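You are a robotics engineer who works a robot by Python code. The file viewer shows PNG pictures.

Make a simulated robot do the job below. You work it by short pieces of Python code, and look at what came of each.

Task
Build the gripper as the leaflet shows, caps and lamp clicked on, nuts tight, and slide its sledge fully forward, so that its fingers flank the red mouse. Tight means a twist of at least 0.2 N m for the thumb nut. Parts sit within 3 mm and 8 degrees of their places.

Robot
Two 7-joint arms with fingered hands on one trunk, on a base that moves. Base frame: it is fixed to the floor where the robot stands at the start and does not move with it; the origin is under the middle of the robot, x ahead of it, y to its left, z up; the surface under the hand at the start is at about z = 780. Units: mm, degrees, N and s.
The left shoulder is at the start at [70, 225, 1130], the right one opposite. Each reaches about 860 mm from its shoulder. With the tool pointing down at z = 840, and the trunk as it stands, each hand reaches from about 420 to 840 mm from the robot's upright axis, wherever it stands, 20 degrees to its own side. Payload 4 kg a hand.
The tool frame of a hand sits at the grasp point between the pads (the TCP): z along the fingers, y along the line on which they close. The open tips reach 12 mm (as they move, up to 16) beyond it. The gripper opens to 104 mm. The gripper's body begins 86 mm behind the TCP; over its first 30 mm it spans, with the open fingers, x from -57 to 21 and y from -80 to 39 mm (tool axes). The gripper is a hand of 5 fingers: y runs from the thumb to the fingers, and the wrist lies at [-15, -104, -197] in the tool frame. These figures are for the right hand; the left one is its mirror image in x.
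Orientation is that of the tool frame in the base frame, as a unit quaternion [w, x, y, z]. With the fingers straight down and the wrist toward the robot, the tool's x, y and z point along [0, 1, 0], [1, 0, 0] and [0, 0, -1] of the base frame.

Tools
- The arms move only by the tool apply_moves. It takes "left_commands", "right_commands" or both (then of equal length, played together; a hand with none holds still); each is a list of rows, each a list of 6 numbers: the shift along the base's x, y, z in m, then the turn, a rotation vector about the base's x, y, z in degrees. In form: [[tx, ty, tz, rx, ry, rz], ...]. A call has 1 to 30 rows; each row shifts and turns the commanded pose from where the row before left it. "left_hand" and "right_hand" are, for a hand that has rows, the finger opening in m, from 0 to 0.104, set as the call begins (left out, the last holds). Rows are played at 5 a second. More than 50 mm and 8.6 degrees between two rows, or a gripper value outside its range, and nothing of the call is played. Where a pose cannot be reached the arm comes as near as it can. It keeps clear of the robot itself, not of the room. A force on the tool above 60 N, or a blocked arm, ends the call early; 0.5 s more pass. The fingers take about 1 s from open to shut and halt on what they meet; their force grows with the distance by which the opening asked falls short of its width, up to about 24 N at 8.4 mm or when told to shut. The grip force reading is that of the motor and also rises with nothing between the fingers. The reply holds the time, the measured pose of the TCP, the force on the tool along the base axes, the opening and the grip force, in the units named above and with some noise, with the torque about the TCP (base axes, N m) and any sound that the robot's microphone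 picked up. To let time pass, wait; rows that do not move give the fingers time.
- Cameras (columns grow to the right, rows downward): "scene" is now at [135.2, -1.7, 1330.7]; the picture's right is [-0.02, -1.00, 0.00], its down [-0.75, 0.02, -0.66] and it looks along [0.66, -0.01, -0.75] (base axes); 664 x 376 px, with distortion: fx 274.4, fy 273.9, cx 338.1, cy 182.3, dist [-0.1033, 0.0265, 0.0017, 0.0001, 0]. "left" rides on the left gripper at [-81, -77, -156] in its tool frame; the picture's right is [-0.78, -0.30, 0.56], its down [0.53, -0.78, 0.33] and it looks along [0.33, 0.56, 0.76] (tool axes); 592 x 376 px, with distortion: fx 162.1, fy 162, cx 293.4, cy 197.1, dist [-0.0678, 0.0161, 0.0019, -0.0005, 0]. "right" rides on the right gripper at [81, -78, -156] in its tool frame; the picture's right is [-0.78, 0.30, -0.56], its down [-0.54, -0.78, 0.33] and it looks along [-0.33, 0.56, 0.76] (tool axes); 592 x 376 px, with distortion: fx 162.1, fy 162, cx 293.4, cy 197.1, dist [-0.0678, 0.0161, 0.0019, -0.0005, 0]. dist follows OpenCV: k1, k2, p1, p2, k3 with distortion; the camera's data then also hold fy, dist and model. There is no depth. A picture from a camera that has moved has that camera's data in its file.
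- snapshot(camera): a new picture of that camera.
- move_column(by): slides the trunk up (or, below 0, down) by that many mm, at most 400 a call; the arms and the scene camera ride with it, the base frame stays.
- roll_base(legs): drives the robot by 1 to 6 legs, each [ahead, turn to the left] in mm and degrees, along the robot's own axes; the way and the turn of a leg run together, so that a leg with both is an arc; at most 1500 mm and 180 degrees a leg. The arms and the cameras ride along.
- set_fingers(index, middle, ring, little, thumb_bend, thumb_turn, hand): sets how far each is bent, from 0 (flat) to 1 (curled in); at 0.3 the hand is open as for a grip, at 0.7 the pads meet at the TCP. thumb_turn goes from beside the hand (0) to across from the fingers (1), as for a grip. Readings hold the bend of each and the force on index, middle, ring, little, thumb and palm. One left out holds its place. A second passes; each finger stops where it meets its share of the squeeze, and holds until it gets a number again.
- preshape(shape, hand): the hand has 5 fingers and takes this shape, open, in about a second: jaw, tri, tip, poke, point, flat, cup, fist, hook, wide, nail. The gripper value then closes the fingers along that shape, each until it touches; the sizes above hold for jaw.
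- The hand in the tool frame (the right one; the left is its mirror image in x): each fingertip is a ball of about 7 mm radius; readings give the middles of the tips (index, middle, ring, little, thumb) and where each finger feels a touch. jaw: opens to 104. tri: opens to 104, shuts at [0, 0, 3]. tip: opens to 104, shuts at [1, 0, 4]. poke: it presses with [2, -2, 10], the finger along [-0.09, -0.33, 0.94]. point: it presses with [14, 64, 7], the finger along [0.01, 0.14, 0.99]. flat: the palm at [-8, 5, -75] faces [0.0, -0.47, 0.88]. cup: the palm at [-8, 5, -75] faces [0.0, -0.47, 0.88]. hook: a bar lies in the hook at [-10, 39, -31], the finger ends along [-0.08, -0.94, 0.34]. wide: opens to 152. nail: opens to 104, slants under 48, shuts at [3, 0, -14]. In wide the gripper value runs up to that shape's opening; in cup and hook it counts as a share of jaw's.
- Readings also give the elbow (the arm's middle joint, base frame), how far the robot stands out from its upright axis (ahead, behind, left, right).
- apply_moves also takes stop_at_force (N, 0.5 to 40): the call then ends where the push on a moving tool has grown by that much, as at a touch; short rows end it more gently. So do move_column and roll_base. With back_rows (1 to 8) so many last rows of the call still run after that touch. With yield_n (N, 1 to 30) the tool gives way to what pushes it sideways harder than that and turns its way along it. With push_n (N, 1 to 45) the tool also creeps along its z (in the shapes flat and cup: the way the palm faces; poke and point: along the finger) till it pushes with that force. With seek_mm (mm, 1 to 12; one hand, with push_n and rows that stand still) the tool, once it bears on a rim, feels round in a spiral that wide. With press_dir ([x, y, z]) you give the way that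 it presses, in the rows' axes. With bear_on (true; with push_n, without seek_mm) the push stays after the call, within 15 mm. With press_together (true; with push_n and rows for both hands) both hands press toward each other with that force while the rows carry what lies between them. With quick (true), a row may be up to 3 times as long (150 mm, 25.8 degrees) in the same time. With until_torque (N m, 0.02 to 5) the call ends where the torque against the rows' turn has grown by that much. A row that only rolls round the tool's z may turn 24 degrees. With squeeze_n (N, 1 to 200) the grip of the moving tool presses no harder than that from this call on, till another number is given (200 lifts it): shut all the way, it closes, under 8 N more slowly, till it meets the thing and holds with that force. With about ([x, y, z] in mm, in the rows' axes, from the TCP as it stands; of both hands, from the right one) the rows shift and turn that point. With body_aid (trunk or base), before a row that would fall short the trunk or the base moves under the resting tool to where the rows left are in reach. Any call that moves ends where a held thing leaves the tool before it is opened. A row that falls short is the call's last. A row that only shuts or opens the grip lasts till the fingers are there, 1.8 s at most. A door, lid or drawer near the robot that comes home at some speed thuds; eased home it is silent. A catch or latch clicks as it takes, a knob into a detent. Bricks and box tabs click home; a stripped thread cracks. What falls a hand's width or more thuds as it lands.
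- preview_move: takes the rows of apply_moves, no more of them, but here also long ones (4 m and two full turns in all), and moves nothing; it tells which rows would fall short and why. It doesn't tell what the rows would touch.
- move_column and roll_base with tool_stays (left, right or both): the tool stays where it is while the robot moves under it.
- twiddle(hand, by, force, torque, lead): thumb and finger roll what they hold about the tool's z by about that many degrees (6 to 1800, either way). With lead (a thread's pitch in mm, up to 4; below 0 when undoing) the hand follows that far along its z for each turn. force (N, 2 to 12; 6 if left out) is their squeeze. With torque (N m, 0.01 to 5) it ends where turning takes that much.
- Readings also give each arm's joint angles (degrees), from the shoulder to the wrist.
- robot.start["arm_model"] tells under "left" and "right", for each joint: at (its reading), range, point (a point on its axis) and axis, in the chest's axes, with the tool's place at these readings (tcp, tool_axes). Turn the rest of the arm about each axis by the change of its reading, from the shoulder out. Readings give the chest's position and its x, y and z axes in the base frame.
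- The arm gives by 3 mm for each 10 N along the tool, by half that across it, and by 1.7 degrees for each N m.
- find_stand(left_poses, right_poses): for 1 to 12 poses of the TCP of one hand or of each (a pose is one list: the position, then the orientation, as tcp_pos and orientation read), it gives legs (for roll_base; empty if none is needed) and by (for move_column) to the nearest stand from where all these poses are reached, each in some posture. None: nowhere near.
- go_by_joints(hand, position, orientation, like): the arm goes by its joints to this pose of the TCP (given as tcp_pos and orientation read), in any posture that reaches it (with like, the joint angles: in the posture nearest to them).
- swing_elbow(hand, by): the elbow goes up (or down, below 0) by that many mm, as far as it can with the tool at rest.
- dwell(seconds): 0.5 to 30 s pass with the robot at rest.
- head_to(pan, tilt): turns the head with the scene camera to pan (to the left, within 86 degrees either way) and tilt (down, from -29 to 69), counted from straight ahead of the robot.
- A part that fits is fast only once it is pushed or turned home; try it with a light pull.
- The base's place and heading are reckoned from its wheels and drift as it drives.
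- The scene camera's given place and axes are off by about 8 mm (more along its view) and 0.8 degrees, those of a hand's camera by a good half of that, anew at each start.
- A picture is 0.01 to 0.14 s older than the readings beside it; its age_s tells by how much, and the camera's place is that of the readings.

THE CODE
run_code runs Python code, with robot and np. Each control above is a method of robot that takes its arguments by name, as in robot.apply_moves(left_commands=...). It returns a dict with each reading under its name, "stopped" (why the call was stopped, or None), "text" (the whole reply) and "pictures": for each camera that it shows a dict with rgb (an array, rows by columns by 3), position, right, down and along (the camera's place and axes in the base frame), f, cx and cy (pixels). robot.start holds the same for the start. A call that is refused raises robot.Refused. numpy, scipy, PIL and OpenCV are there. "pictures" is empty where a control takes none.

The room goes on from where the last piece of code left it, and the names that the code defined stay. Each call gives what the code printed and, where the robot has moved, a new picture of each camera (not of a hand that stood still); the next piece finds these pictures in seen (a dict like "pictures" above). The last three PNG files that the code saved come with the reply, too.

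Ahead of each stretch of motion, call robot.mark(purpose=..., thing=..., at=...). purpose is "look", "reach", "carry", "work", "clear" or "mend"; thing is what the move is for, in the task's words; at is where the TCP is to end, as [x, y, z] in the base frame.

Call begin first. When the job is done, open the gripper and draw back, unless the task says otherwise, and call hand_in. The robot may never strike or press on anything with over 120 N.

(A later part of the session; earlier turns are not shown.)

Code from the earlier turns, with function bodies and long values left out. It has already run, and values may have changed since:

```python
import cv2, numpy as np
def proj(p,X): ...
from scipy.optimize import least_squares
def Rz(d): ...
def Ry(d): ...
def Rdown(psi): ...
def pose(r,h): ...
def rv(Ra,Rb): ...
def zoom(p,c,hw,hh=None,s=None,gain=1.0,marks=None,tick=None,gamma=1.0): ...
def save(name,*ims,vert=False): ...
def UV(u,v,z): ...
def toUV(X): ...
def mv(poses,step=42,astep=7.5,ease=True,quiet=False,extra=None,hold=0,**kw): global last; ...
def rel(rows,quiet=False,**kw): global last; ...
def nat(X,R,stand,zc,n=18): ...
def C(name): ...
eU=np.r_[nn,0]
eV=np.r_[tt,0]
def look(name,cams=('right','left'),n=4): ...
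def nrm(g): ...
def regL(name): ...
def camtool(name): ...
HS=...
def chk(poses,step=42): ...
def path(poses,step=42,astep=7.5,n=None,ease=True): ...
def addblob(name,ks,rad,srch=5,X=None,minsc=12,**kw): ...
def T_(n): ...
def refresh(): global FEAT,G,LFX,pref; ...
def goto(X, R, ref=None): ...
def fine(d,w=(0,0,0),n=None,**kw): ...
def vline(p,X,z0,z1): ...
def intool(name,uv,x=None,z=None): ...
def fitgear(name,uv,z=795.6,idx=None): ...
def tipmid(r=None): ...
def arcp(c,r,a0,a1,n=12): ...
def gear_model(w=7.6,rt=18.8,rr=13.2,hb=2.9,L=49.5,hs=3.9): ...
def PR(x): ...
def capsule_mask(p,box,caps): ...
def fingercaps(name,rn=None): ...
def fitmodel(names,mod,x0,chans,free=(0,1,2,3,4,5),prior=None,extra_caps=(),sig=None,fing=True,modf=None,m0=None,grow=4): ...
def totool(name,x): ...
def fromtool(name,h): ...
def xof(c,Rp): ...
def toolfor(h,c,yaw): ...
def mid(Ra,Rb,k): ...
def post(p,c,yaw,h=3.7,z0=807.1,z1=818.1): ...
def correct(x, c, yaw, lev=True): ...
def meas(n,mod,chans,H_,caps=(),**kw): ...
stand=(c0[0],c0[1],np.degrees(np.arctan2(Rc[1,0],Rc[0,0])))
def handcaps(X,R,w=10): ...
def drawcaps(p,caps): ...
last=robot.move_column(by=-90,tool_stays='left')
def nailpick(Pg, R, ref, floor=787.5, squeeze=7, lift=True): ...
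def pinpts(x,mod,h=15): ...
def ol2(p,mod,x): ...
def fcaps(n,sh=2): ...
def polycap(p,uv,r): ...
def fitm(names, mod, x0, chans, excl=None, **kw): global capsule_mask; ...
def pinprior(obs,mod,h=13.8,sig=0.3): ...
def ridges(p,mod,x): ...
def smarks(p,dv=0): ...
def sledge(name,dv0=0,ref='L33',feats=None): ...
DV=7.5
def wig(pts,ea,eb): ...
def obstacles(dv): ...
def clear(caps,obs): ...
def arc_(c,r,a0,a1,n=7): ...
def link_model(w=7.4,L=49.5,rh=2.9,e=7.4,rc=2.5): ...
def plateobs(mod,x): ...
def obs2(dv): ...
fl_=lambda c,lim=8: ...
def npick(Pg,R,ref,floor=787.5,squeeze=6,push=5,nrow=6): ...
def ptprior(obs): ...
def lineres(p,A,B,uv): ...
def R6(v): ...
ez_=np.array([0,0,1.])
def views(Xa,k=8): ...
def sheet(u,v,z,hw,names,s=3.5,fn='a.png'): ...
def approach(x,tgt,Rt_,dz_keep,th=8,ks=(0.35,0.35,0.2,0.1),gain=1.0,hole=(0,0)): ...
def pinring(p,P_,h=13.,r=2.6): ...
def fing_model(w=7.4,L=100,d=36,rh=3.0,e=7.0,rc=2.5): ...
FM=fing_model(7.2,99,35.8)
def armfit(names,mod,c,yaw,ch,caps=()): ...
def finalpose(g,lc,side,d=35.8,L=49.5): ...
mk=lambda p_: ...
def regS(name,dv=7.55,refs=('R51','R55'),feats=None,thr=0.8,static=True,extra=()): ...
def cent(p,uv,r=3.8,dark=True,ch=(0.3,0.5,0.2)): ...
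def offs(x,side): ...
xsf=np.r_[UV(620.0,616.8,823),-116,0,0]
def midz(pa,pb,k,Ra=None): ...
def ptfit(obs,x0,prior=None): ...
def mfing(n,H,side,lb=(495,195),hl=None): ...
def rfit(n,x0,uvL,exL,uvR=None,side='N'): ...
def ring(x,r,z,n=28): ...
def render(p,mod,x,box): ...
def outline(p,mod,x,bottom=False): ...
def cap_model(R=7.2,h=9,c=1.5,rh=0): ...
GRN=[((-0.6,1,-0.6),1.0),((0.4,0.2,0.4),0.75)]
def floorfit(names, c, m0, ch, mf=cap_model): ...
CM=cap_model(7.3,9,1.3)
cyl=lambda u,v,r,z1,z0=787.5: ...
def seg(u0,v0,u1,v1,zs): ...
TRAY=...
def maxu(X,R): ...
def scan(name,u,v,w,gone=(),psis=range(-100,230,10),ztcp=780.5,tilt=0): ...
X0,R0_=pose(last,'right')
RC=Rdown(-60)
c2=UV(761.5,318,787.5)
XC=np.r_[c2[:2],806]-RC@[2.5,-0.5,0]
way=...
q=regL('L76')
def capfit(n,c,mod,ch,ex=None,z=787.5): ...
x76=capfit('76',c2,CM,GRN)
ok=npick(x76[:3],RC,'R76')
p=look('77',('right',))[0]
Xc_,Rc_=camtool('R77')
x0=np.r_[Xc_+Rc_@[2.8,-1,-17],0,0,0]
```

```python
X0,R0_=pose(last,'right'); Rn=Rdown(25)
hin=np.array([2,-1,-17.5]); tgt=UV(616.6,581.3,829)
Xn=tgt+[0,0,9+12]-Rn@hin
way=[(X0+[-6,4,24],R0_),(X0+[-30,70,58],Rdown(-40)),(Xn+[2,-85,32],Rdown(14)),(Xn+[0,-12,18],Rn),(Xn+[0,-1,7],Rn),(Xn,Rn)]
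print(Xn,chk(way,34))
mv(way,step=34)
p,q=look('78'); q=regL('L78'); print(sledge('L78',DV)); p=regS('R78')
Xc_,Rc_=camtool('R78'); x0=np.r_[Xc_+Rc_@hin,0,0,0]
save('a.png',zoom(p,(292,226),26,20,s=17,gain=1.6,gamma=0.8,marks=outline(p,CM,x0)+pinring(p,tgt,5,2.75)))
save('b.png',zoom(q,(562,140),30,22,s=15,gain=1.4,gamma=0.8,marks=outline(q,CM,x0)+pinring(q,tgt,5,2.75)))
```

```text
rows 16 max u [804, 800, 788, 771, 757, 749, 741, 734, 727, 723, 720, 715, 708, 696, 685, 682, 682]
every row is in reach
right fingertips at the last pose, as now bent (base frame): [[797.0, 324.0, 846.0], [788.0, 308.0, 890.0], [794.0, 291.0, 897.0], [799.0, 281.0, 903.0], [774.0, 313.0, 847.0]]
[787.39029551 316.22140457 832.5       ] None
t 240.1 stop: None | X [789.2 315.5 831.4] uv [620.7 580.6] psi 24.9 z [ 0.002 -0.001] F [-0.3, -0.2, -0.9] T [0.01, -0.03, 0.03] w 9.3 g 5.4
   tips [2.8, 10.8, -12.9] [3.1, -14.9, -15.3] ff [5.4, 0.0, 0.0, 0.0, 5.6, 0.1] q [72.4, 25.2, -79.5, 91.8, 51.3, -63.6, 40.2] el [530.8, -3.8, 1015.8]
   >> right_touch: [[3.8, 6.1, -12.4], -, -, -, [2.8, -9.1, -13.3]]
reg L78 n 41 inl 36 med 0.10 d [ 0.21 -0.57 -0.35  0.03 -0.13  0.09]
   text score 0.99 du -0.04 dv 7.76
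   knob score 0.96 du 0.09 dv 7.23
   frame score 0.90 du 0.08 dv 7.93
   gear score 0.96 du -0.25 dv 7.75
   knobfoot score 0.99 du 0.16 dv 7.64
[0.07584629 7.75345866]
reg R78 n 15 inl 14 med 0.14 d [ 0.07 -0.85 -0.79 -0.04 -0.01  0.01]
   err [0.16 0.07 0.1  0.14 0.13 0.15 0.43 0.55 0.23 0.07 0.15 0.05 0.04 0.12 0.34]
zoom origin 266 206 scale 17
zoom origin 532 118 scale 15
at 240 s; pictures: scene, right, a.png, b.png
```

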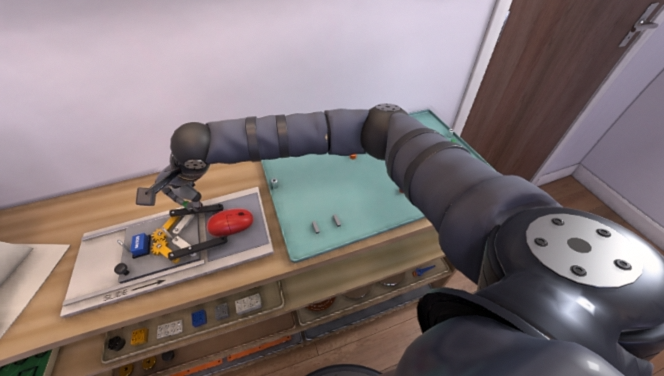

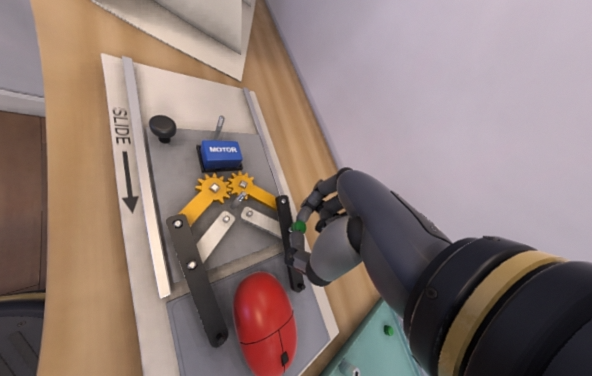

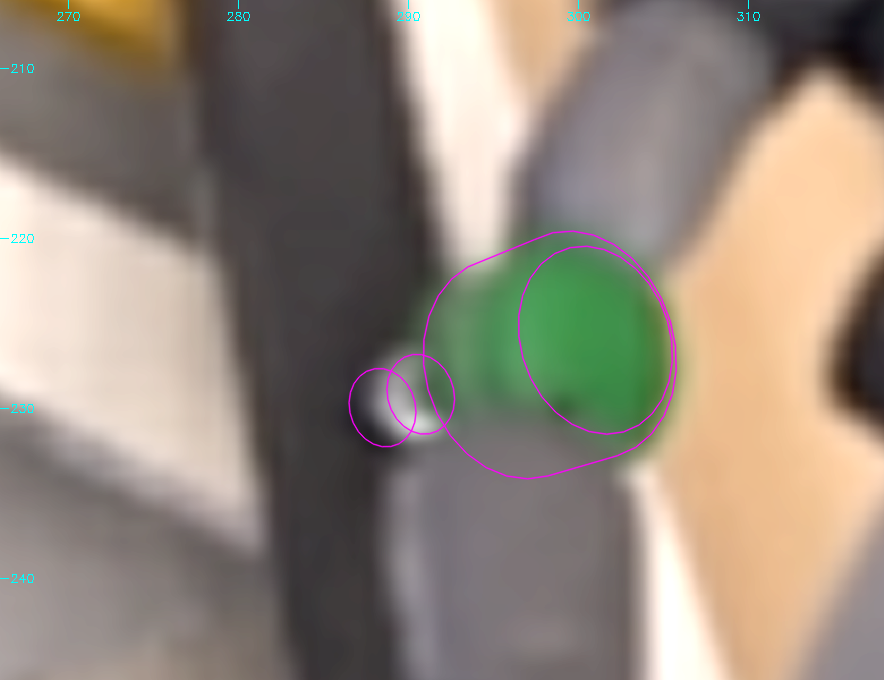

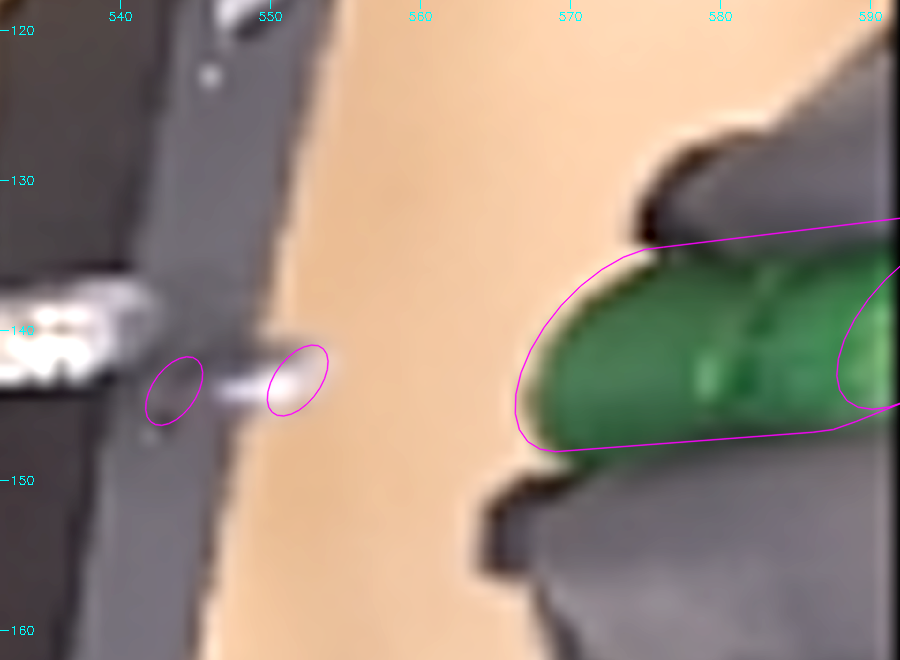

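```python
exRc=[[(289,237),(291,232),(295,229.5),(299,229.5),(303,233),(305,240),(305,260),(284,260)],[(296,219),(297,221),(301,219.5),(305,222),(312,208),(298,208)]]
exL=[[(574,128),(595,120),(595,135.5),(575,135.5)],[(563,151),(572,148.7),(581,147),(595,146),(595,165),(563,165)]]
GRN2=[((-0.6,1,-0.6),1.0),((0.3,0.4,0.3),0.75)]
def tilt_(x): z=PR(x)[:,2]; return np.round(np.degrees([z@eU,z@eV]),1)
x78=fitm(['R78','L78'],CM,x0,GRN2[:1],excl={'L78':exL,'R78':exRc},fing=False,free=(0,1,2,4,5),prior=lambda x:x[4:]/6); print(tilt_(x78),totool('R78',x78)[0])
H=totool('R78',x78)
approach(x78,tgt,Rz(x78[3]),4,th=9,gain=0.9)
p,q=look('79'); q=regL('L79'); p=regS('R79')
x0=fromtool('R79',H); print(toUV(x0[:3]+PR(x0)@[0,0,-9]))
save('a.png',zoom(p,(292,226),26,20,s=17,gain=1.6,gamma=0.8,marks=outline(p,CM,x0)+pinring(p,tgt,5,2.75)))
save('b.png',zoom(q,(562,140),30,22,s=15,gain=1.4,gamma=0.8,marks=outline(q,CM,x0)+pinring(q,tgt,5,2.75)))
```

```text
fit ['R78', 'L78'] uv [616.57 581.   849.59] yaw,rx,ry [ 0.  -5.3  1.8] se [0.54 0.51 0.47 3.53 3.  ] m [] cost 12.4
[-0.2  5.6] [  2.62310444  -1.42517827 -18.59212075]
d [ 0.38  0.99 -7.64] w [ 5.3 -1.8  0. ]
t 241.2 stop: None | X [788.4 318.2 824.4] uv [619.  582.9] psi 24.8 z [0.028 0.096] F [0.1, -0.3, -0.5] T [-0.02, -0.01, -0.05] w 9.3 g 6.4
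   tips [2.8, 10.8, -12.9] [3.1, -14.9, -15.3] ff [5.4, 0.0, 0.1, 0.0, 5.6, 0.1] q [69.1, 27.5, -77.9, 93.3, 49.8, -57.7, 41.2] el [519.2, -10.5, 1005.6]
   >> right_touch: [[2.6, 6.5, -12.4], -, -, -, [3.5, -9.5, -13.9]]
reg L79 n 41 inl 37 med 0.09 d [ 0.16 -0.51 -0.37  0.02 -0.14  0.09]
reg R79 n 14 inl 13 med 0.14 d [ 0.1   0.44  0.54  0.06  0.   -0.05]
   err [0.13 0.06 0.23 0.12 0.1  0.14 0.48 0.71 0.32 0.06 0.08 0.07 0.2  0.24]
[615.9605567  582.23910378 832.75176181]
zoom origin 266 206 scale 17
zoom origin 532 118 scale 15
at 241 s; pictures: scene, right, a.png, b.png
```

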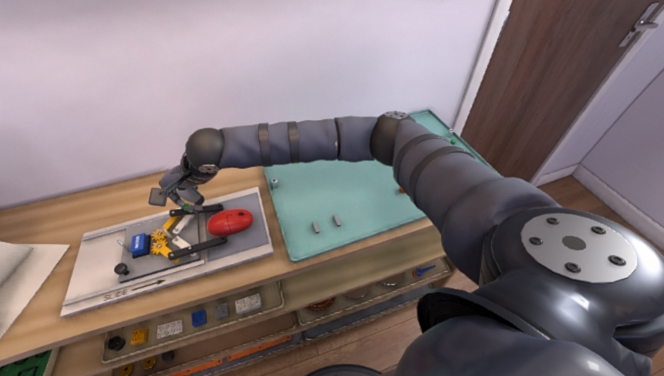

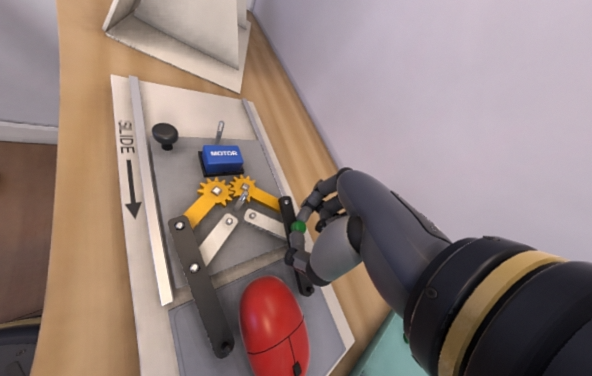

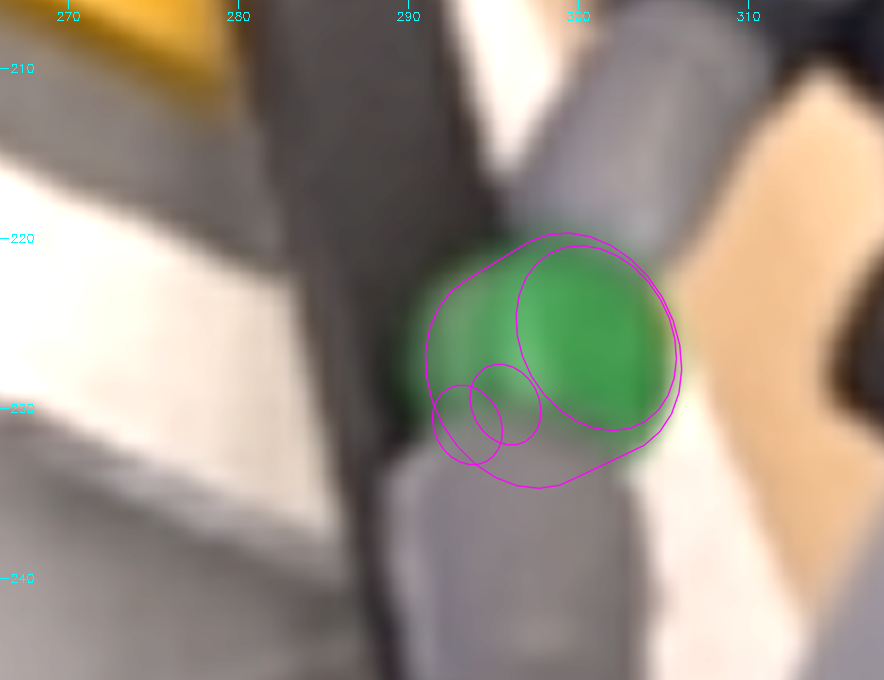

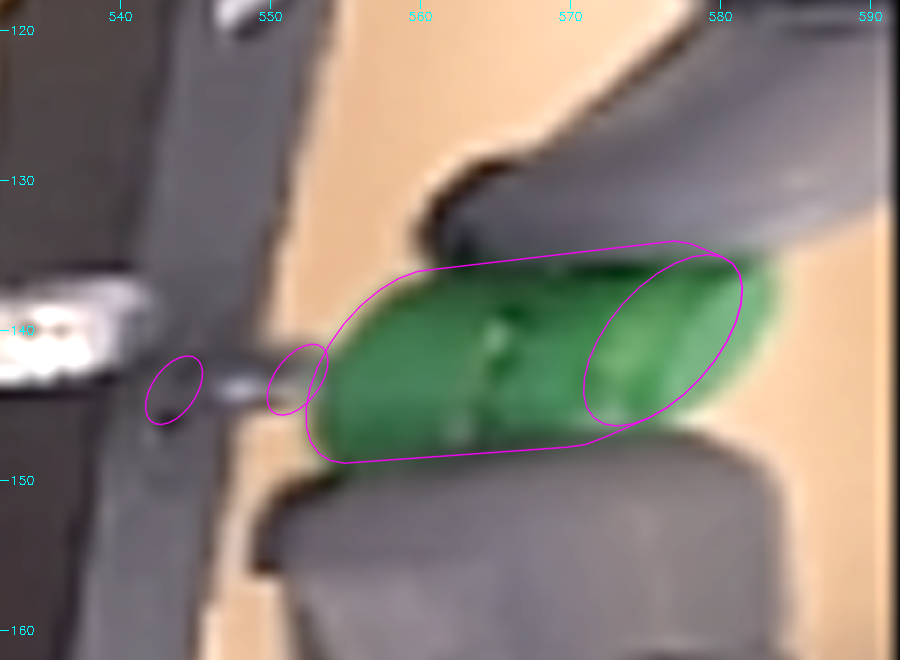

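```python
exL=[[(559,128),(595,115),(595,132),(583,134.5),(576,135.5),(560,136)],[(548,151),(556,149.2),(566,147.6),(578,146),(586,150),(586,165),(548,165)],[(545,140),(552,140),(551,146),(545,146)]]
for h0 in (9,10.5):
    xi=x0.copy(); xi[2]+=h0-9
    xx=fitm(['R79','L79'],CM,xi,GRN2,excl={'L79':exL,'R79':exRc},fing=False,free=(0,1,2,4,5),prior=lambda x:x[4:]/15,modf=lambda m:cap_model(*m),m0=[7.3,h0,1.5]); print(tilt_(xx))
vs=[('R68',(597.6,22.4)),('R65',(597.6,22.4)),('R69',(597.6,22.4)),('R67',(597.6,22.4)),('R76',(767.5,356)),('R49',(767,355)),('R50',(767,355))]
for n,c in vs: floorfit([n],c,[7.3,10,2.0],GRN)
```

```text
fit ['R79', 'L79'] uv [613.37 582.85 844.54] yaw,rx,ry [ 0.2 -5.7 -4.8] se [0.38 0.37 0.3  2.13 2.48 0.2  0.37 0.3 ] m [7.55 9.96 2.44] cost 109.5
[-6.5  3.6]
fit ['R79', 'L79'] uv [613.87 582.54 844.59] yaw,rx,ry [ 0.2 -4.4 -5. ] se [0.33 0.35 0.26 1.85 1.91 0.17 1.64 0.33] m [ 6.92 13.89  1.99] cost 98.7
[-6.3  2.3]
fit ['R68'] uv [597.63  22.52 787.5 ] yaw,rx,ry [0. 0. 0.] se [0.19 0.17 0.13 0.28 0.15] m [7.54 7.9  0.13] cost 23.5
fit ['R65'] uv [596.72  22.78 787.5 ] yaw,rx,ry [0. 0. 0.] se [0.41 0.24 0.18 1.08 0.77] m [7.66 9.27 1.93] cost 16.7
fit ['R69'] uv [597.19  23.03 787.5 ] yaw,rx,ry [0. 0. 0.] se [0.19 0.15 0.13 0.3  0.15] m [7.54 7.9  0.14] cost 19.0
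fit ['R67'] uv [596.95  22.33 787.5 ] yaw,rx,ry [0. 0. 0.] se [0.3  0.37 0.22 1.17 0.56] m [7.49 9.81 1.67] cost 18.8
fit ['R76'] uv [768.04 356.56 787.5 ] yaw,rx,ry [0. 0. 0.] se [0.37 0.46 0.36 0.75 0.67] m [7.54 7.68 0.12] cost 2.7
fit ['R49'] uv [768.72 356.83 787.5 ] yaw,rx,ry [0. 0. 0.] se [1.63 1.03 0.71 2.15 2.22] m [7.13 8.91 0.3 ] cost 1.1
fit ['R50'] uv [767.58 357.87 787.5 ] yaw,rx,ry [0. 0. 0.] se [1.79 0.88 0.64 1.93 1.52] m [6.99 8.45 0.54] cost 1.4
at 241 s; pictures: none, as the robot has not moved
```

```python
CM=cap_model(7.45,10,2.0)
xi=x0.copy(); xi[2]+=1
x79=fitm(['R79','L79'],CM,xi,GRN2[:1],excl={'L79':exL,'R79':exRc},fing=False,free=(0,1,2,4,5),prior=lambda x:x[4:]/15); print(tilt_(x79),'bottom',toUV(x79[:3]+PR(x79)@[0,0,-10]),totool('R79',x79)[0])
gro=lambda p_,x:[proj(p_,ring(x,7.45,z)[list(range(28))+[0]]) for z in (-5,-2)]
save('a.png',zoom(p,(296,226),14,12,s=28,gain=1.6,gamma=0.8,marks=outline(p,CM,x79)+gro(p,x79)),zoom(p,(296,226),14,12,s=28,gain=1.6,gamma=0.8))
save('b.png',zoom(q,(567,141),20,11,s=22,gain=1.4,gamma=0.8,marks=outline(q,CM,x79)+gro(q,x79)+pinring(q,tgt,5,2.75)),zoom(q,(567,141),20,11,s=22,gain=1.4,gamma=0.8),vert=True)
```

```text
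fit ['R79', 'L79'] uv [615.06 582.37 843.43] yaw,rx,ry [0.2 0.5 1.6] se [0.52 0.47 0.35 2.82 2.67] m [] cost 14.8
[1.7 0.2] bottom [614.76320778 582.34366381 833.43358594] [  3.53775759  -1.86295681 -20.23760888]
zoom origin 282 214 scale 28
zoom origin 282 214 scale 28
zoom origin 547 130 scale 22
zoom origin 547 130 scale 22
at 241 s; pictures: a.png, b.png
```

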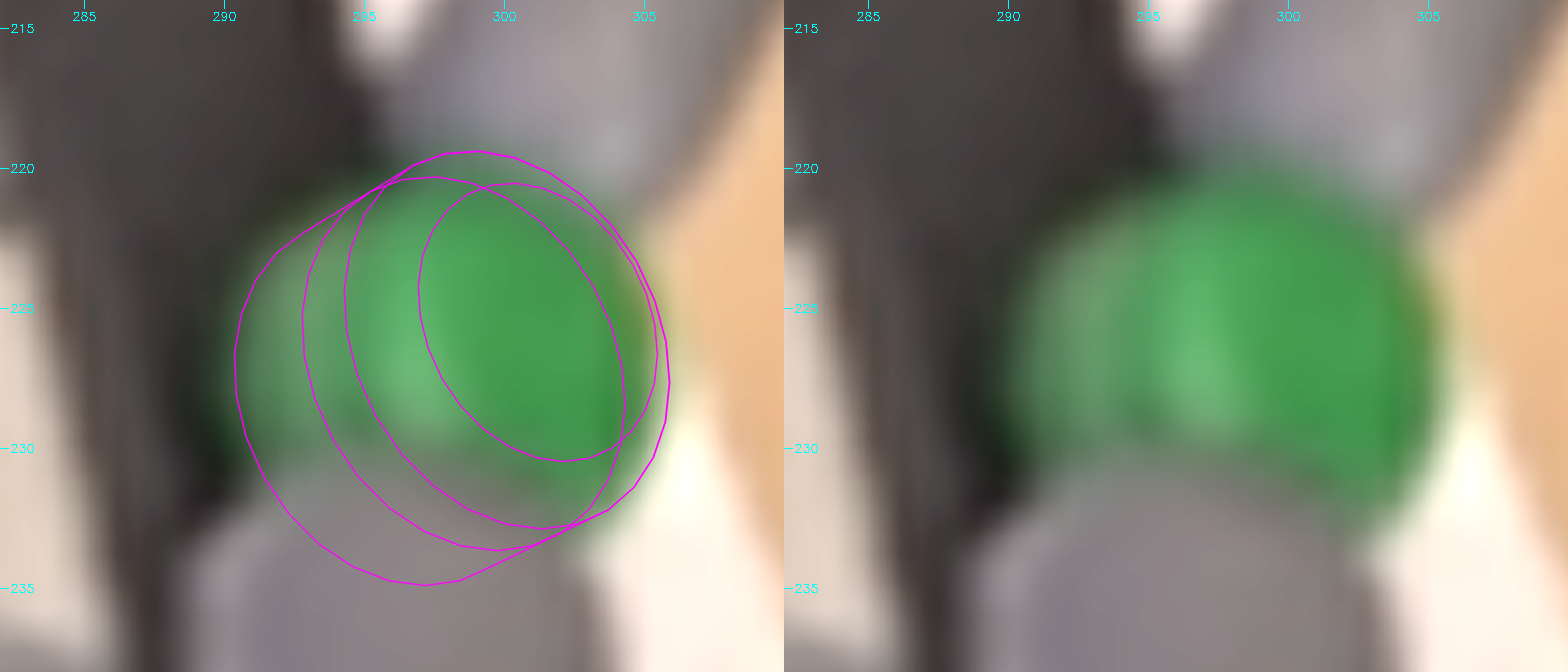

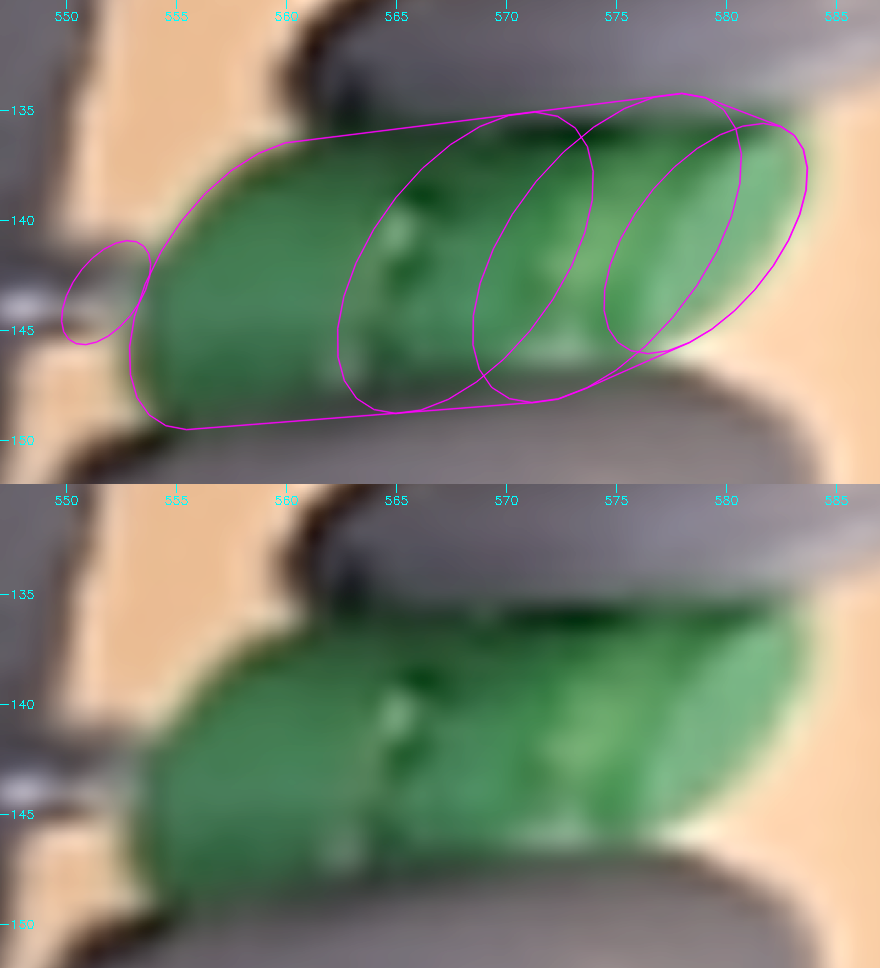

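```python
def edgefit(obs,x0,m0,prof,msig,free=(0,1,2,4,5)):
    # obs: (picture, ring index, [pixels]); prof(m) -> [(r,z)]
    x0=np.array(x0,float); free=list(free); m0=np.array(m0,float)
    def f(z):
        x=x0.copy(); x[free]=z[:len(free)]; m=z[len(free):]; pf=prof(m); rs=[]
        for k,i,pts in obs:
            c=proj(C(k),ring(x,*pf[i],n=120)); c2=np.roll(c,-1,0)
            for a in np.array(pts,float):
                t=np.clip(((a-c)*(c2-c)).sum(1)/((c2-c)**2).sum(1),0,1); d=a-c-t[:,None]*(c2-c); j=np.argmin((d**2).sum(1)); e=c2[j]-c[j]
                rs.append((d[j][0]*e[1]-d[j][1]*e[0])/np.linalg.norm(e)/0.3)
        return np.r_[rs,(m-m0)/msig]
    s=least_squares(f,np.r_[x0[free],m0],diff_step=None,x_scale='jac',loss='soft_l1'); x=x0.copy(); x[free]=s.x[:len(free)]; m=s.x[len(free):]
    se=np.sqrt(np.diag(np.linalg.pinv(s.jac.T@s.jac)))
    print('edgefit top',np.round(toUV(x[:3]),2),'tilt',tilt_(x),'m',np.round(m,2),'se',np.round(se,2),'rms %.2f'%np.sqrt(np.mean(s.fun**2))); return x,m
capprof=lambda m:[(m[0]-m[2],0),(m[0],-m[2]),(m[0],-m[3]),(m[0],-m[1])]
ob=[('L79',0,[(576,144.6),(577.3,141),(579.5,137.6),(581.8,135.8),(583.6,137.5),(581.5,141.5),(578.5,144.5)]),('L79',2,[(562.6,146.5),(563.6,143.5),(565,140.3),(566.2,138.6)]),
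 ('L79',3,[(554.3,148.8),(553.2,145.5),(554.3,142),(557,138.8),(560,137.2)]),('R79',1,[(305.5,227),(303.5,221.8),(304.5,231.5),(299,219.8)]),('R79',3,[(290.3,227),(291.8,223),(291,230.5)]),('R79',0,[(297.3,224.5),(298.3,228.5)])]
xi=x79.copy(); xi[4:]=rv(np.eye(3),Rz(-65)@Ry(7)@Rz(65))[:2]
x79,m=edgefit(ob,xi,[7.4,9.6,1.8,4.8],capprof,np.array([0.3,1,0.5,1]))
bt=x79[:3]+PR(x79)@[0,0,-m[1]]; print('bottom',toUV(bt),'minus pin',np.round([(bt-tgt)@eU,(bt-tgt)@eV,(bt-tgt)[2]],2))
CM=cap_model(*m[:3])
save('b.png',zoom(q,(567,141),20,11,s=22,gain=1.4,gamma=0.8,marks=outline(q,CM,x79)+pinring(q,tgt,5,2.75)))
save('a.png',zoom(p,(296,226),14,12,s=28,gain=1.6,gamma=0.8,marks=outline(p,CM,x79)))
```

```text
edgefit top [615.2  581.8  843.54] tilt [ 6.2 -6.4] m [ 6.92 10.74  1.25  5.69] se [0.2  0.24 0.13 1.02 0.77 0.18 0.14 0.3  0.14] rms 0.76
bottom [614.02583024 582.99745454 832.93414189] minus pin [-2.57  1.7   3.93]
zoom origin 547 130 scale 22
zoom origin 282 214 scale 28
at 241 s; pictures: b.png, a.png
```

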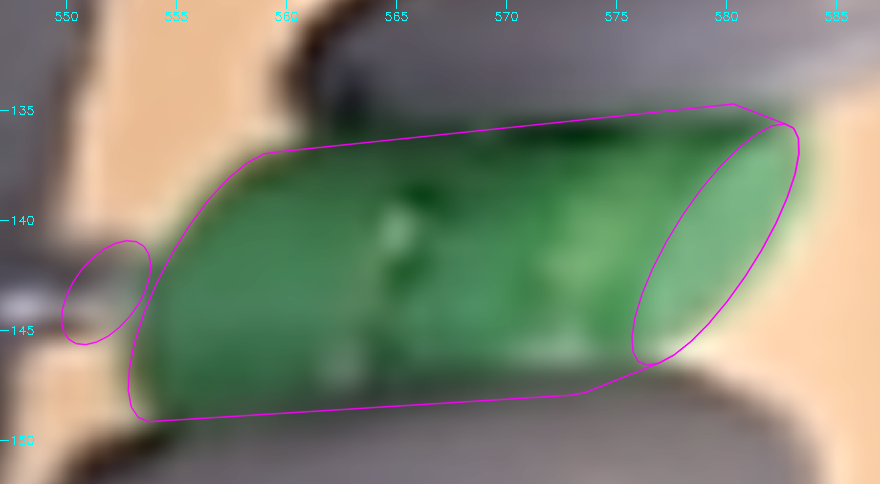

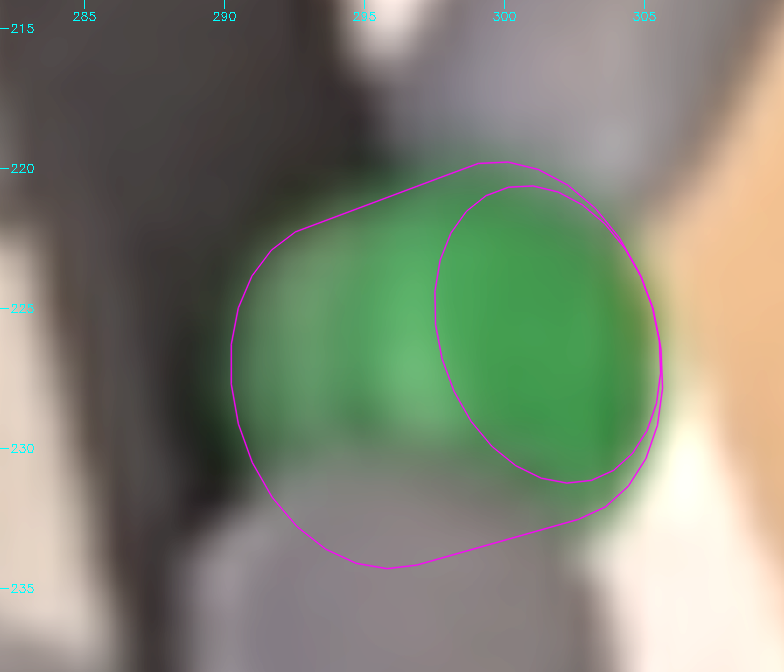

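```python
CM=cap_model(7.0,10.5,1.4); H=totool('R79',x79)
approach(x79,tgt,Rz(x79[3]),2.5,th=10.7,gain=0.9)
def mcap(n,H,tgt,mod,lc=None,hp=5):
    p,q=look(n); q=regL('L'+n); p=regS('R'+n,DV+0.1)
    x0=fromtool('R'+n,H); bt=x0[:3]+PR(x0)@[0,0,-mod['th']]; print('bottom minus pin',np.round([(bt-tgt)@eU,(bt-tgt)@eV,(bt-tgt)[2]],2),'tilt',tilt_(x0))
    lc=lc or proj(q,bt+[0,0,3])
    save('a.png',zoom(p,(296,226),16,13,s=24,gain=1.6,gamma=0.8,marks=outline(p,mod,x0)+pinring(p,tgt,hp,2.75)),zoom(p,(296,226),16,13,s=24,gain=1.6,gamma=0.8))
    save('b.png',zoom(q,lc,25,12,s=20,gain=1.4,gamma=0.8,marks=outline(q,mod,x0)+pinring(q,tgt,hp,2.75)),zoom(q,lc,25,12,s=20,gain=1.4,gamma=0.8),vert=True)
    return p,q,x0
p,q,x0=mcap('80',H,tgt,CM)
```

```text
d [ 1.6  -2.26 -1.47] w [-8.2 -3.5  0. ]
t 242.3 stop: None | X [791.  314.8 824.2] uv [622.6 580.6] psi 25.3 z [ 0.085 -0.052] F [-0.2, -0.6, -0.8] T [0.01, -0.01, 0.0] w 9.3 g 6.0
   tips [2.8, 10.8, -12.9] [3.1, -14.9, -15.3] ff [5.5, 0.1, 0.0, 0.0, 5.6, 0.0] q [71.1, 25.0, -80.8, 94.2, 43.2, -63.7, 42.7] el [524.1, 0.4, 1010.0]
   >> right_touch: [[2.6, 6.2, -12.4], -, -, -, [3.1, -9.1, -13.3]]
reg L80 n 41 inl 38 med 0.12 d [ 0.5  -0.66 -0.52  0.02 -0.09  0.06]
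reg R80 n 15 inl 14 med 0.14 d [ 0.75  0.71  0.28  0.06 -0.05  0.01]
   err [0.08 0.17 0.21 0.14 0.08 0.1  0.42 0.73 0.38 0.15 0.07 0.04 0.04 0.13 0.43]
bottom minus pin [-0.33  0.04  3.65] tilt [0.2 0.3]
zoom origin 280 213 scale 24
zoom origin 280 213 scale 24
zoom origin 539 130 scale 20
zoom origin 539 130 scale 20
at 242 s; pictures: scene, right, a.png, b.png
```

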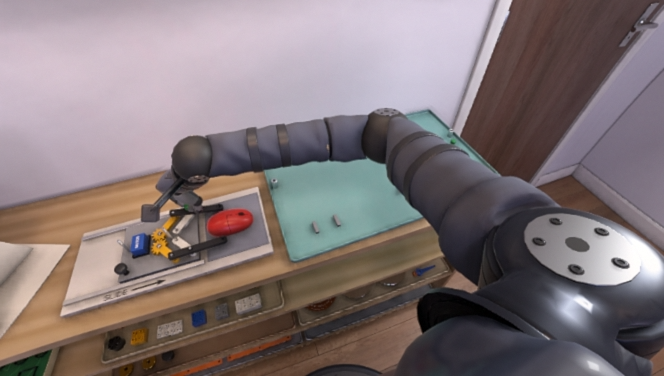

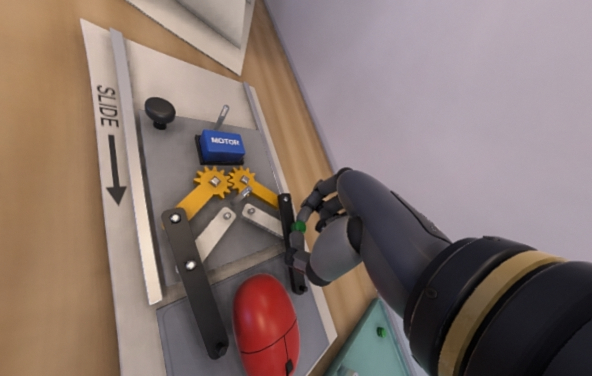

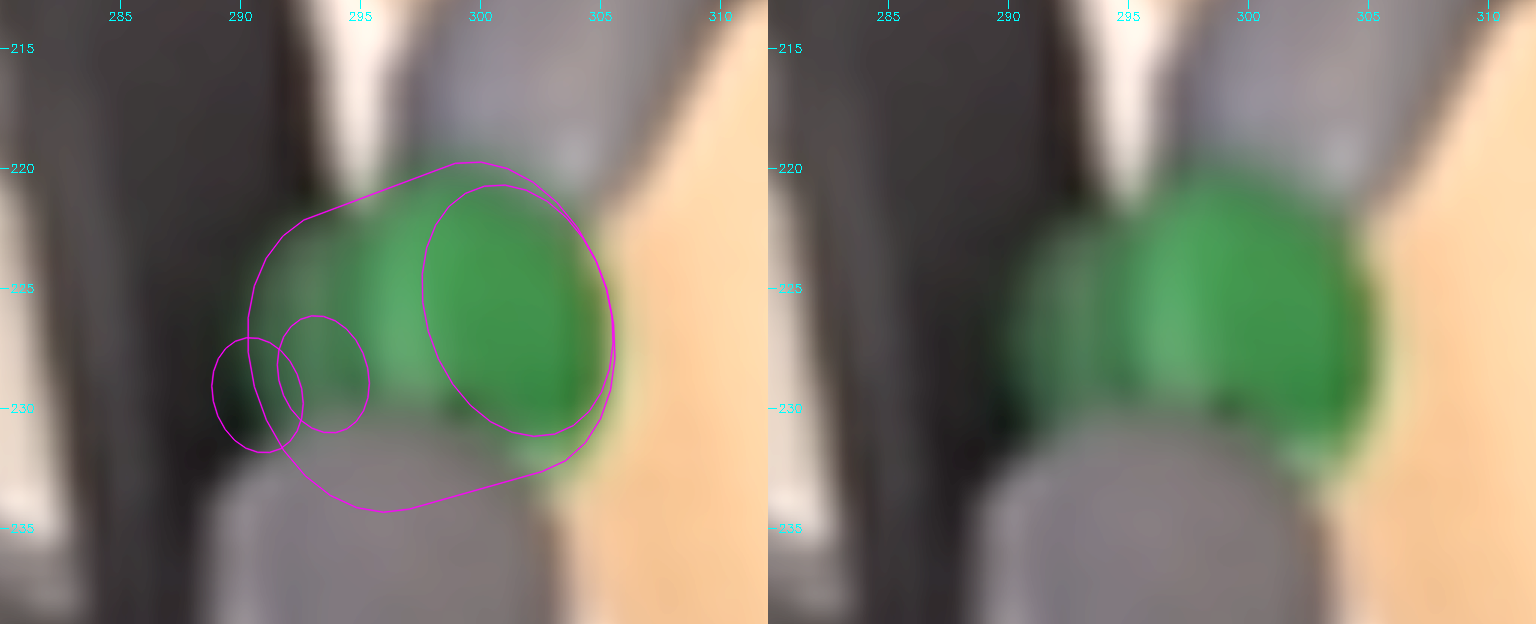

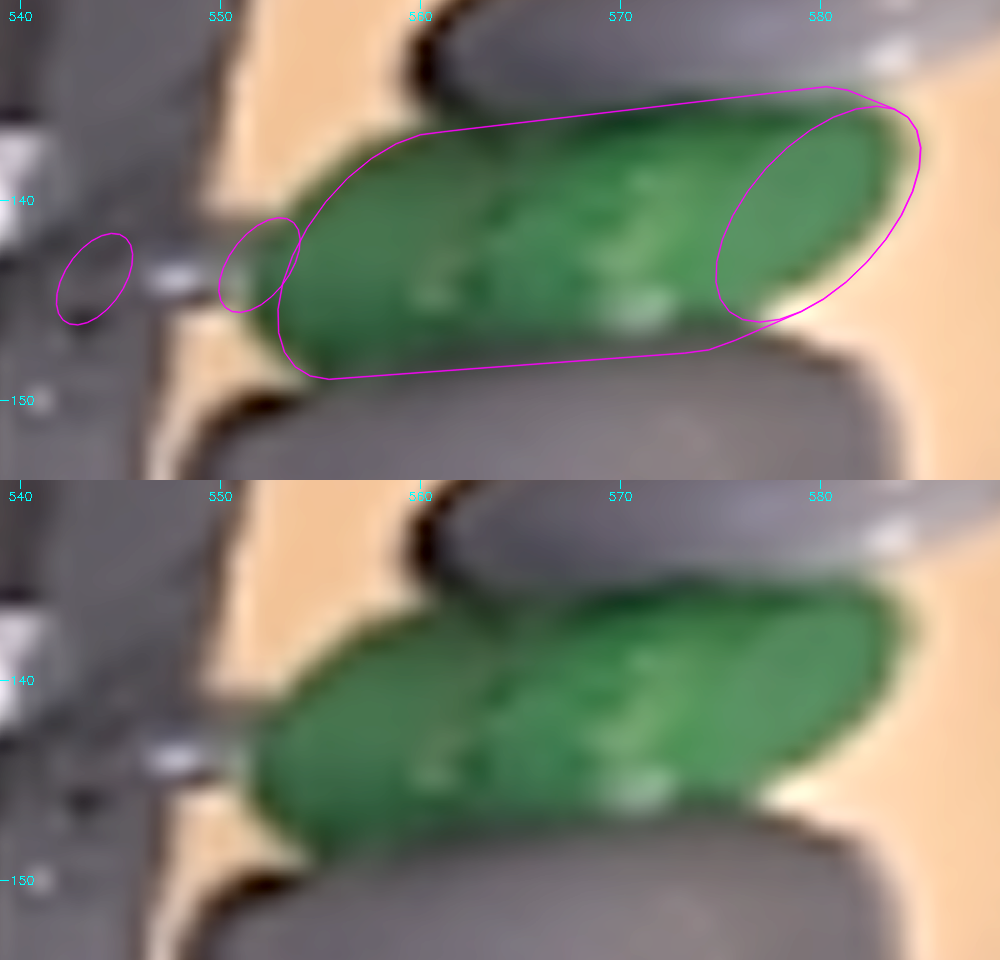

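```python
def capsil(n,x0,mod,tgt,exL,exR=None,ch=None,free=(0,1,2)):
    x=fitm(['R'+n,'L'+n],mod,x0,ch or GRN2[:1],excl={'L'+n:exL,'R'+n:exR or exRc},fing=False,free=free,prior=lambda x:(x[4:]-x0[4:])/8)
    bt=x[:3]+PR(x)@[0,0,-mod['th']]; print('bottom minus pin',np.round([(bt-tgt)@eU,(bt-tgt)@eV,(bt-tgt)[2]],2),'tilt',tilt_(x)); return x
exL=[[(559,128),(595,115),(595,131),(583,134),(573,135),(563,136),(560,135)],[(548,151),(556,149),(566,147),(578,146),(586,150),(586,165),(548,165)]]
x80=capsil('80',x0,CM,tgt,exL); capsil('80',x0,CM,tgt,exL,free=(0,1,2,4,5)); capsil('80',x0,cap_model(7.4,10,1.8),tgt,exL);
```

```text
fit ['R80', 'L80'] uv [617.22 581.09 842.25] yaw,rx,ry [ 0.1 -0.3  0.3] se [0.5  0.52 0.38] m [] cost 14.0
bottom minus pin [ 0.59 -0.27  2.75] tilt [0.2 0.3]
fit ['R80', 'L80'] uv [616.94 581.48 842.26] yaw,rx,ry [ 0.1 -4.  -0.1] se [0.47 0.48 0.37 3.02 3.4 ] m [] cost 13.2
bottom minus pin [ 0.62 -0.5   2.79] tilt [-1.5  3.7]
fit ['R80', 'L80'] uv [616.53 581.29 842.52] yaw,rx,ry [ 0.1 -0.3  0.3] se [0.46 0.54 0.38] m [] cost 16.3
bottom minus pin [-0.1  -0.07  3.52] tilt [0.2 0.3]
at 242 s; pictures: none, as the robot has not moved
```

```python
robot.mark(purpose='work',thing='green cap',at=[float(v) for v in pose(last,'right')[0]-[0,0,9]])
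H=totool('R80',x80)
rel([R6(-1.5*ez_)]*8,stop_at_force=3.5)
print([l for l in last['text'].split('\n') if 'sound' in l or 'hear' in l])
p,q,x0=mcap('81',H,tgt,CM,lc=(557,142))
```

```text
t 244.5 stop: stopped in row 8 (right hand): the force on the tool changed by as much as was asked; the commanded pose now lies on the row's line, as far along as the tool got | X [790.9 314.7 814.9] uv [622.6 580.5] psi 25.4 z [ 0.085 -0.049] F [0.4, 1.1, 1.2] T [-0.02, 0.02, 0.04] w 9.5 g 6.5
   tips [3.0, 10.1, -13.9] [3.1, -14.9, -15.3] ff [5.8, 0.1, 0.2, 0.1, 6.0, 0.0] q [70.3, 24.9, -81.0, 93.6, 42.4, -63.0, 42.7] el [524.0, -0.5, 1005.0]
   >> right_touch: [[3.4, 6.7, -11.6], -, -, -, [3.6, -8.7, -14.1]]
   >> heard: snap
   >> stopped in row 8 (right hand): the force on the tool changed by as much as was asked; the commanded pose now lies on the row's line, as far along as the tool got
['heard: snap']
reg L81 n 41 inl 36 med 0.12 d [ 0.21 -0.58 -0.45  0.02 -0.13  0.09]
reg R81 n 15 inl 14 med 0.12 d [ 0.16 -0.87 -0.29 -0.01 -0.02  0.01]
   err [0.04 0.1  0.18 0.1  0.08 0.12 0.31 0.76 0.4  0.18 0.13 0.05 0.09 0.05 0.44]
bottom minus pin [ 0.66 -0.47 -5.75] tilt [0.2 0.3]
zoom origin 280 213 scale 24
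zoom origin 280 213 scale 24
zoom origin 532 130 scale 20
zoom origin 532 130 scale 20
at 244 s; pictures: scene, right, a.png, b.png
```

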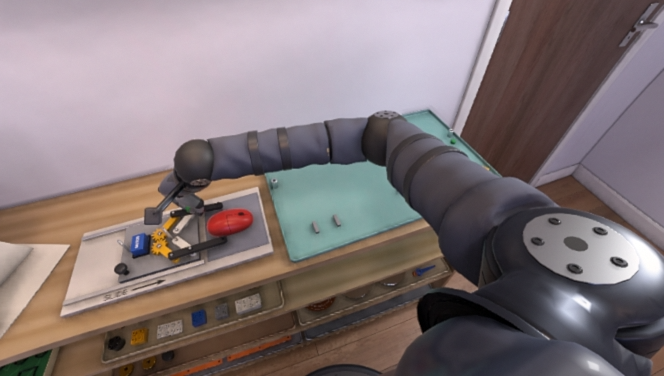

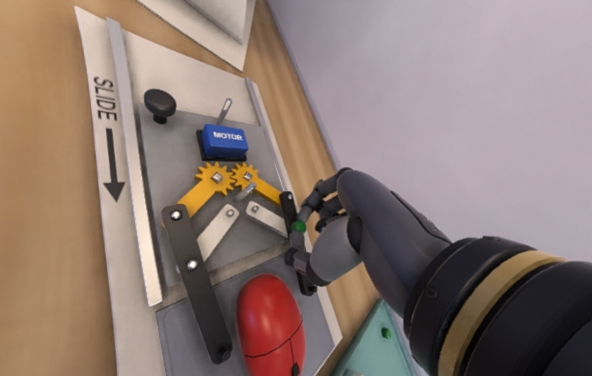

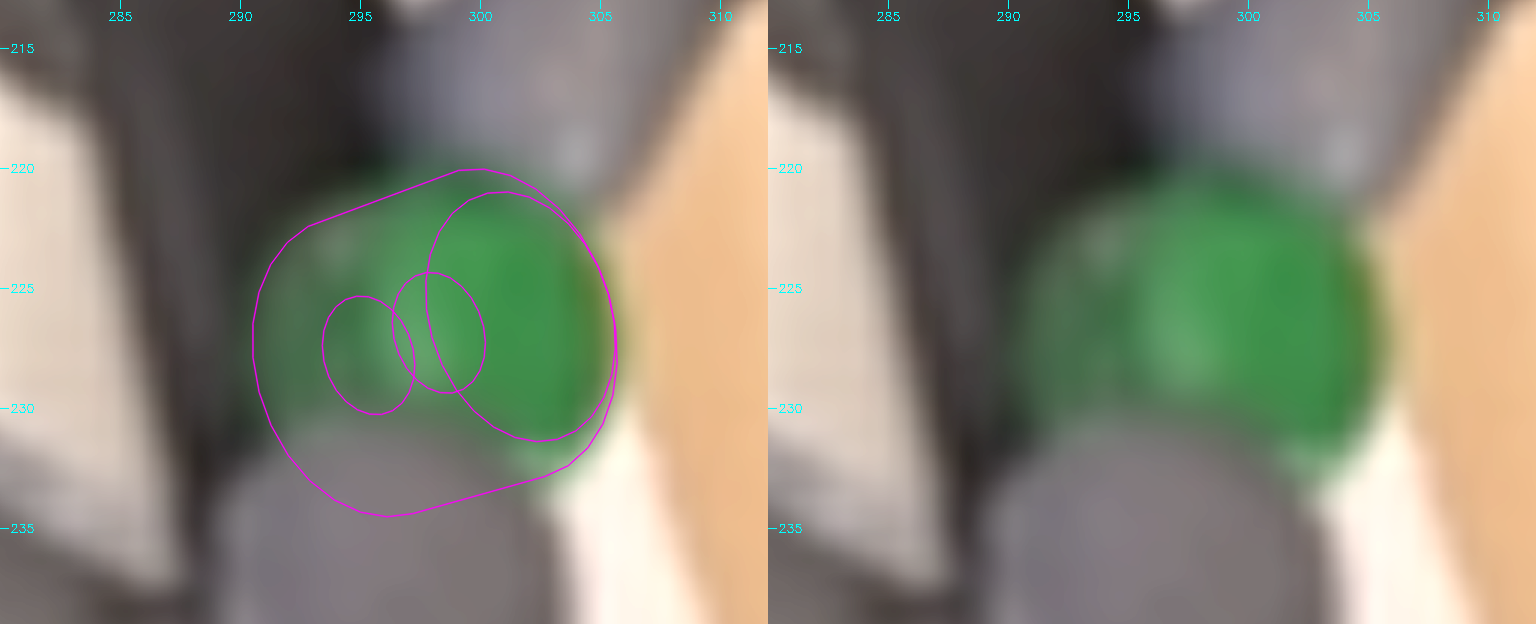

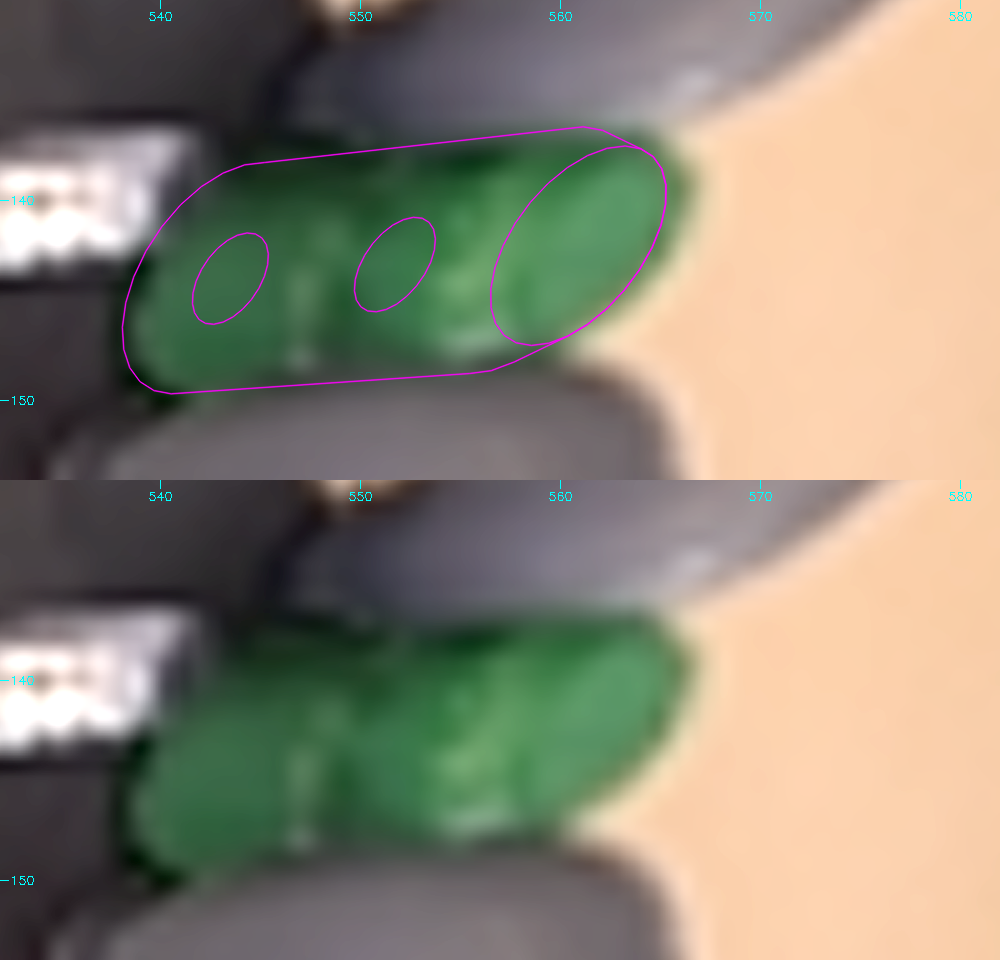

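```python
rel([R6([0,0,0])]*3,push_n=6,press_dir=[0,0,-1])
X0,R0_=pose(last,'right')
robot.mark(purpose='clear',thing='green cap',at=[float(v) for v in X0+[0,0,35]])
rel([R6([0,0,1.5]),R6([0,0,1.0]),R6([0,0,1.0])],right_hand=0.022)
p,q=look('82'); q=regL('L82'); p=regS('R82'); print(sledge('L82',DV))
xc=np.r_[tgt[:2],833.7,0,0,0]
save('a.png',zoom(q,(545,150),36,48,s=10,gain=1.3,gamma=0.8,marks=outline(q,CM,xc)+outline(q,FM,xsf)))
save('b.png',zoom(p,(292,226),40,40,s=10,gain=1.5,gamma=0.8,marks=outline(p,CM,xc)))
```

```text
t 245.3 stop: None | X [790.8 314.5 814.1] uv [622.5 580.3] psi 25.5 z [ 0.088 -0.048] F [0.3, -0.8, 6.9] T [0.01, 0.08, -0.02] w 10.0 g 6.1
   tips [3.0, 10.1, -13.9] [3.1, -14.9, -15.3] ff [7.5, 0.0, 0.0, 0.0, 9.8, 0.0] q [70.0, 24.8, -81.0, 93.5, 42.1, -62.7, 42.7] el [527.0, -3.1, 1006.2]
   >> right_touch: [[3.2, 6.2, -12.0], -, -, -, [3.0, -10.4, -11.1]]
t 246.4 stop: None | X [791.  314.  814.3] uv [622.9 579.9] psi 25.2 z [ 0.084 -0.051] F [-0.2, 0.1, 1.3] T [-0.02, 0.03, -0.01] w 22.8 g 0.1
   tips [3.1, 16.8, -14.3] [3.3, -20.0, -15.4] ff [0.1, 0.0, 0.0, 0.1, 0.7, 0.1] q [70.1, 24.9, -80.9, 93.5, 42.4, -62.9, 42.5] el [526.2, 0.2, 1001.8]
   >> right_touch: [-, -, -, -, [2.5, -15.4, -7.6]]
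reg L82 n 41 inl 38 med 0.11 d [ 0.15 -0.54 -0.36  0.02 -0.13  0.09]
reg R82 n 15 inl 13 med 0.18 d [ 0.64  0.18 -0.65  0.06 -0.03 -0.03]
   err [0.17 0.02 0.18 0.21 0.1  0.04 0.3  0.79 0.44 0.23 0.14 0.01 0.1  0.18 0.57]
   text score 0.99 du -0.00 dv 7.78
   knob score 0.96 du -0.06 dv 7.31
   frame score 0.89 du 0.17 dv 7.69
   gear score 0.90 du -0.32 dv 7.71
   knobfoot score 0.99 du 0.23 dv 7.64
[-0.03341326  7.67577003]
zoom origin 509 102 scale 10
zoom origin 252 186 scale 10
at 246 s; pictures: scene, right, a.png, b.png
```

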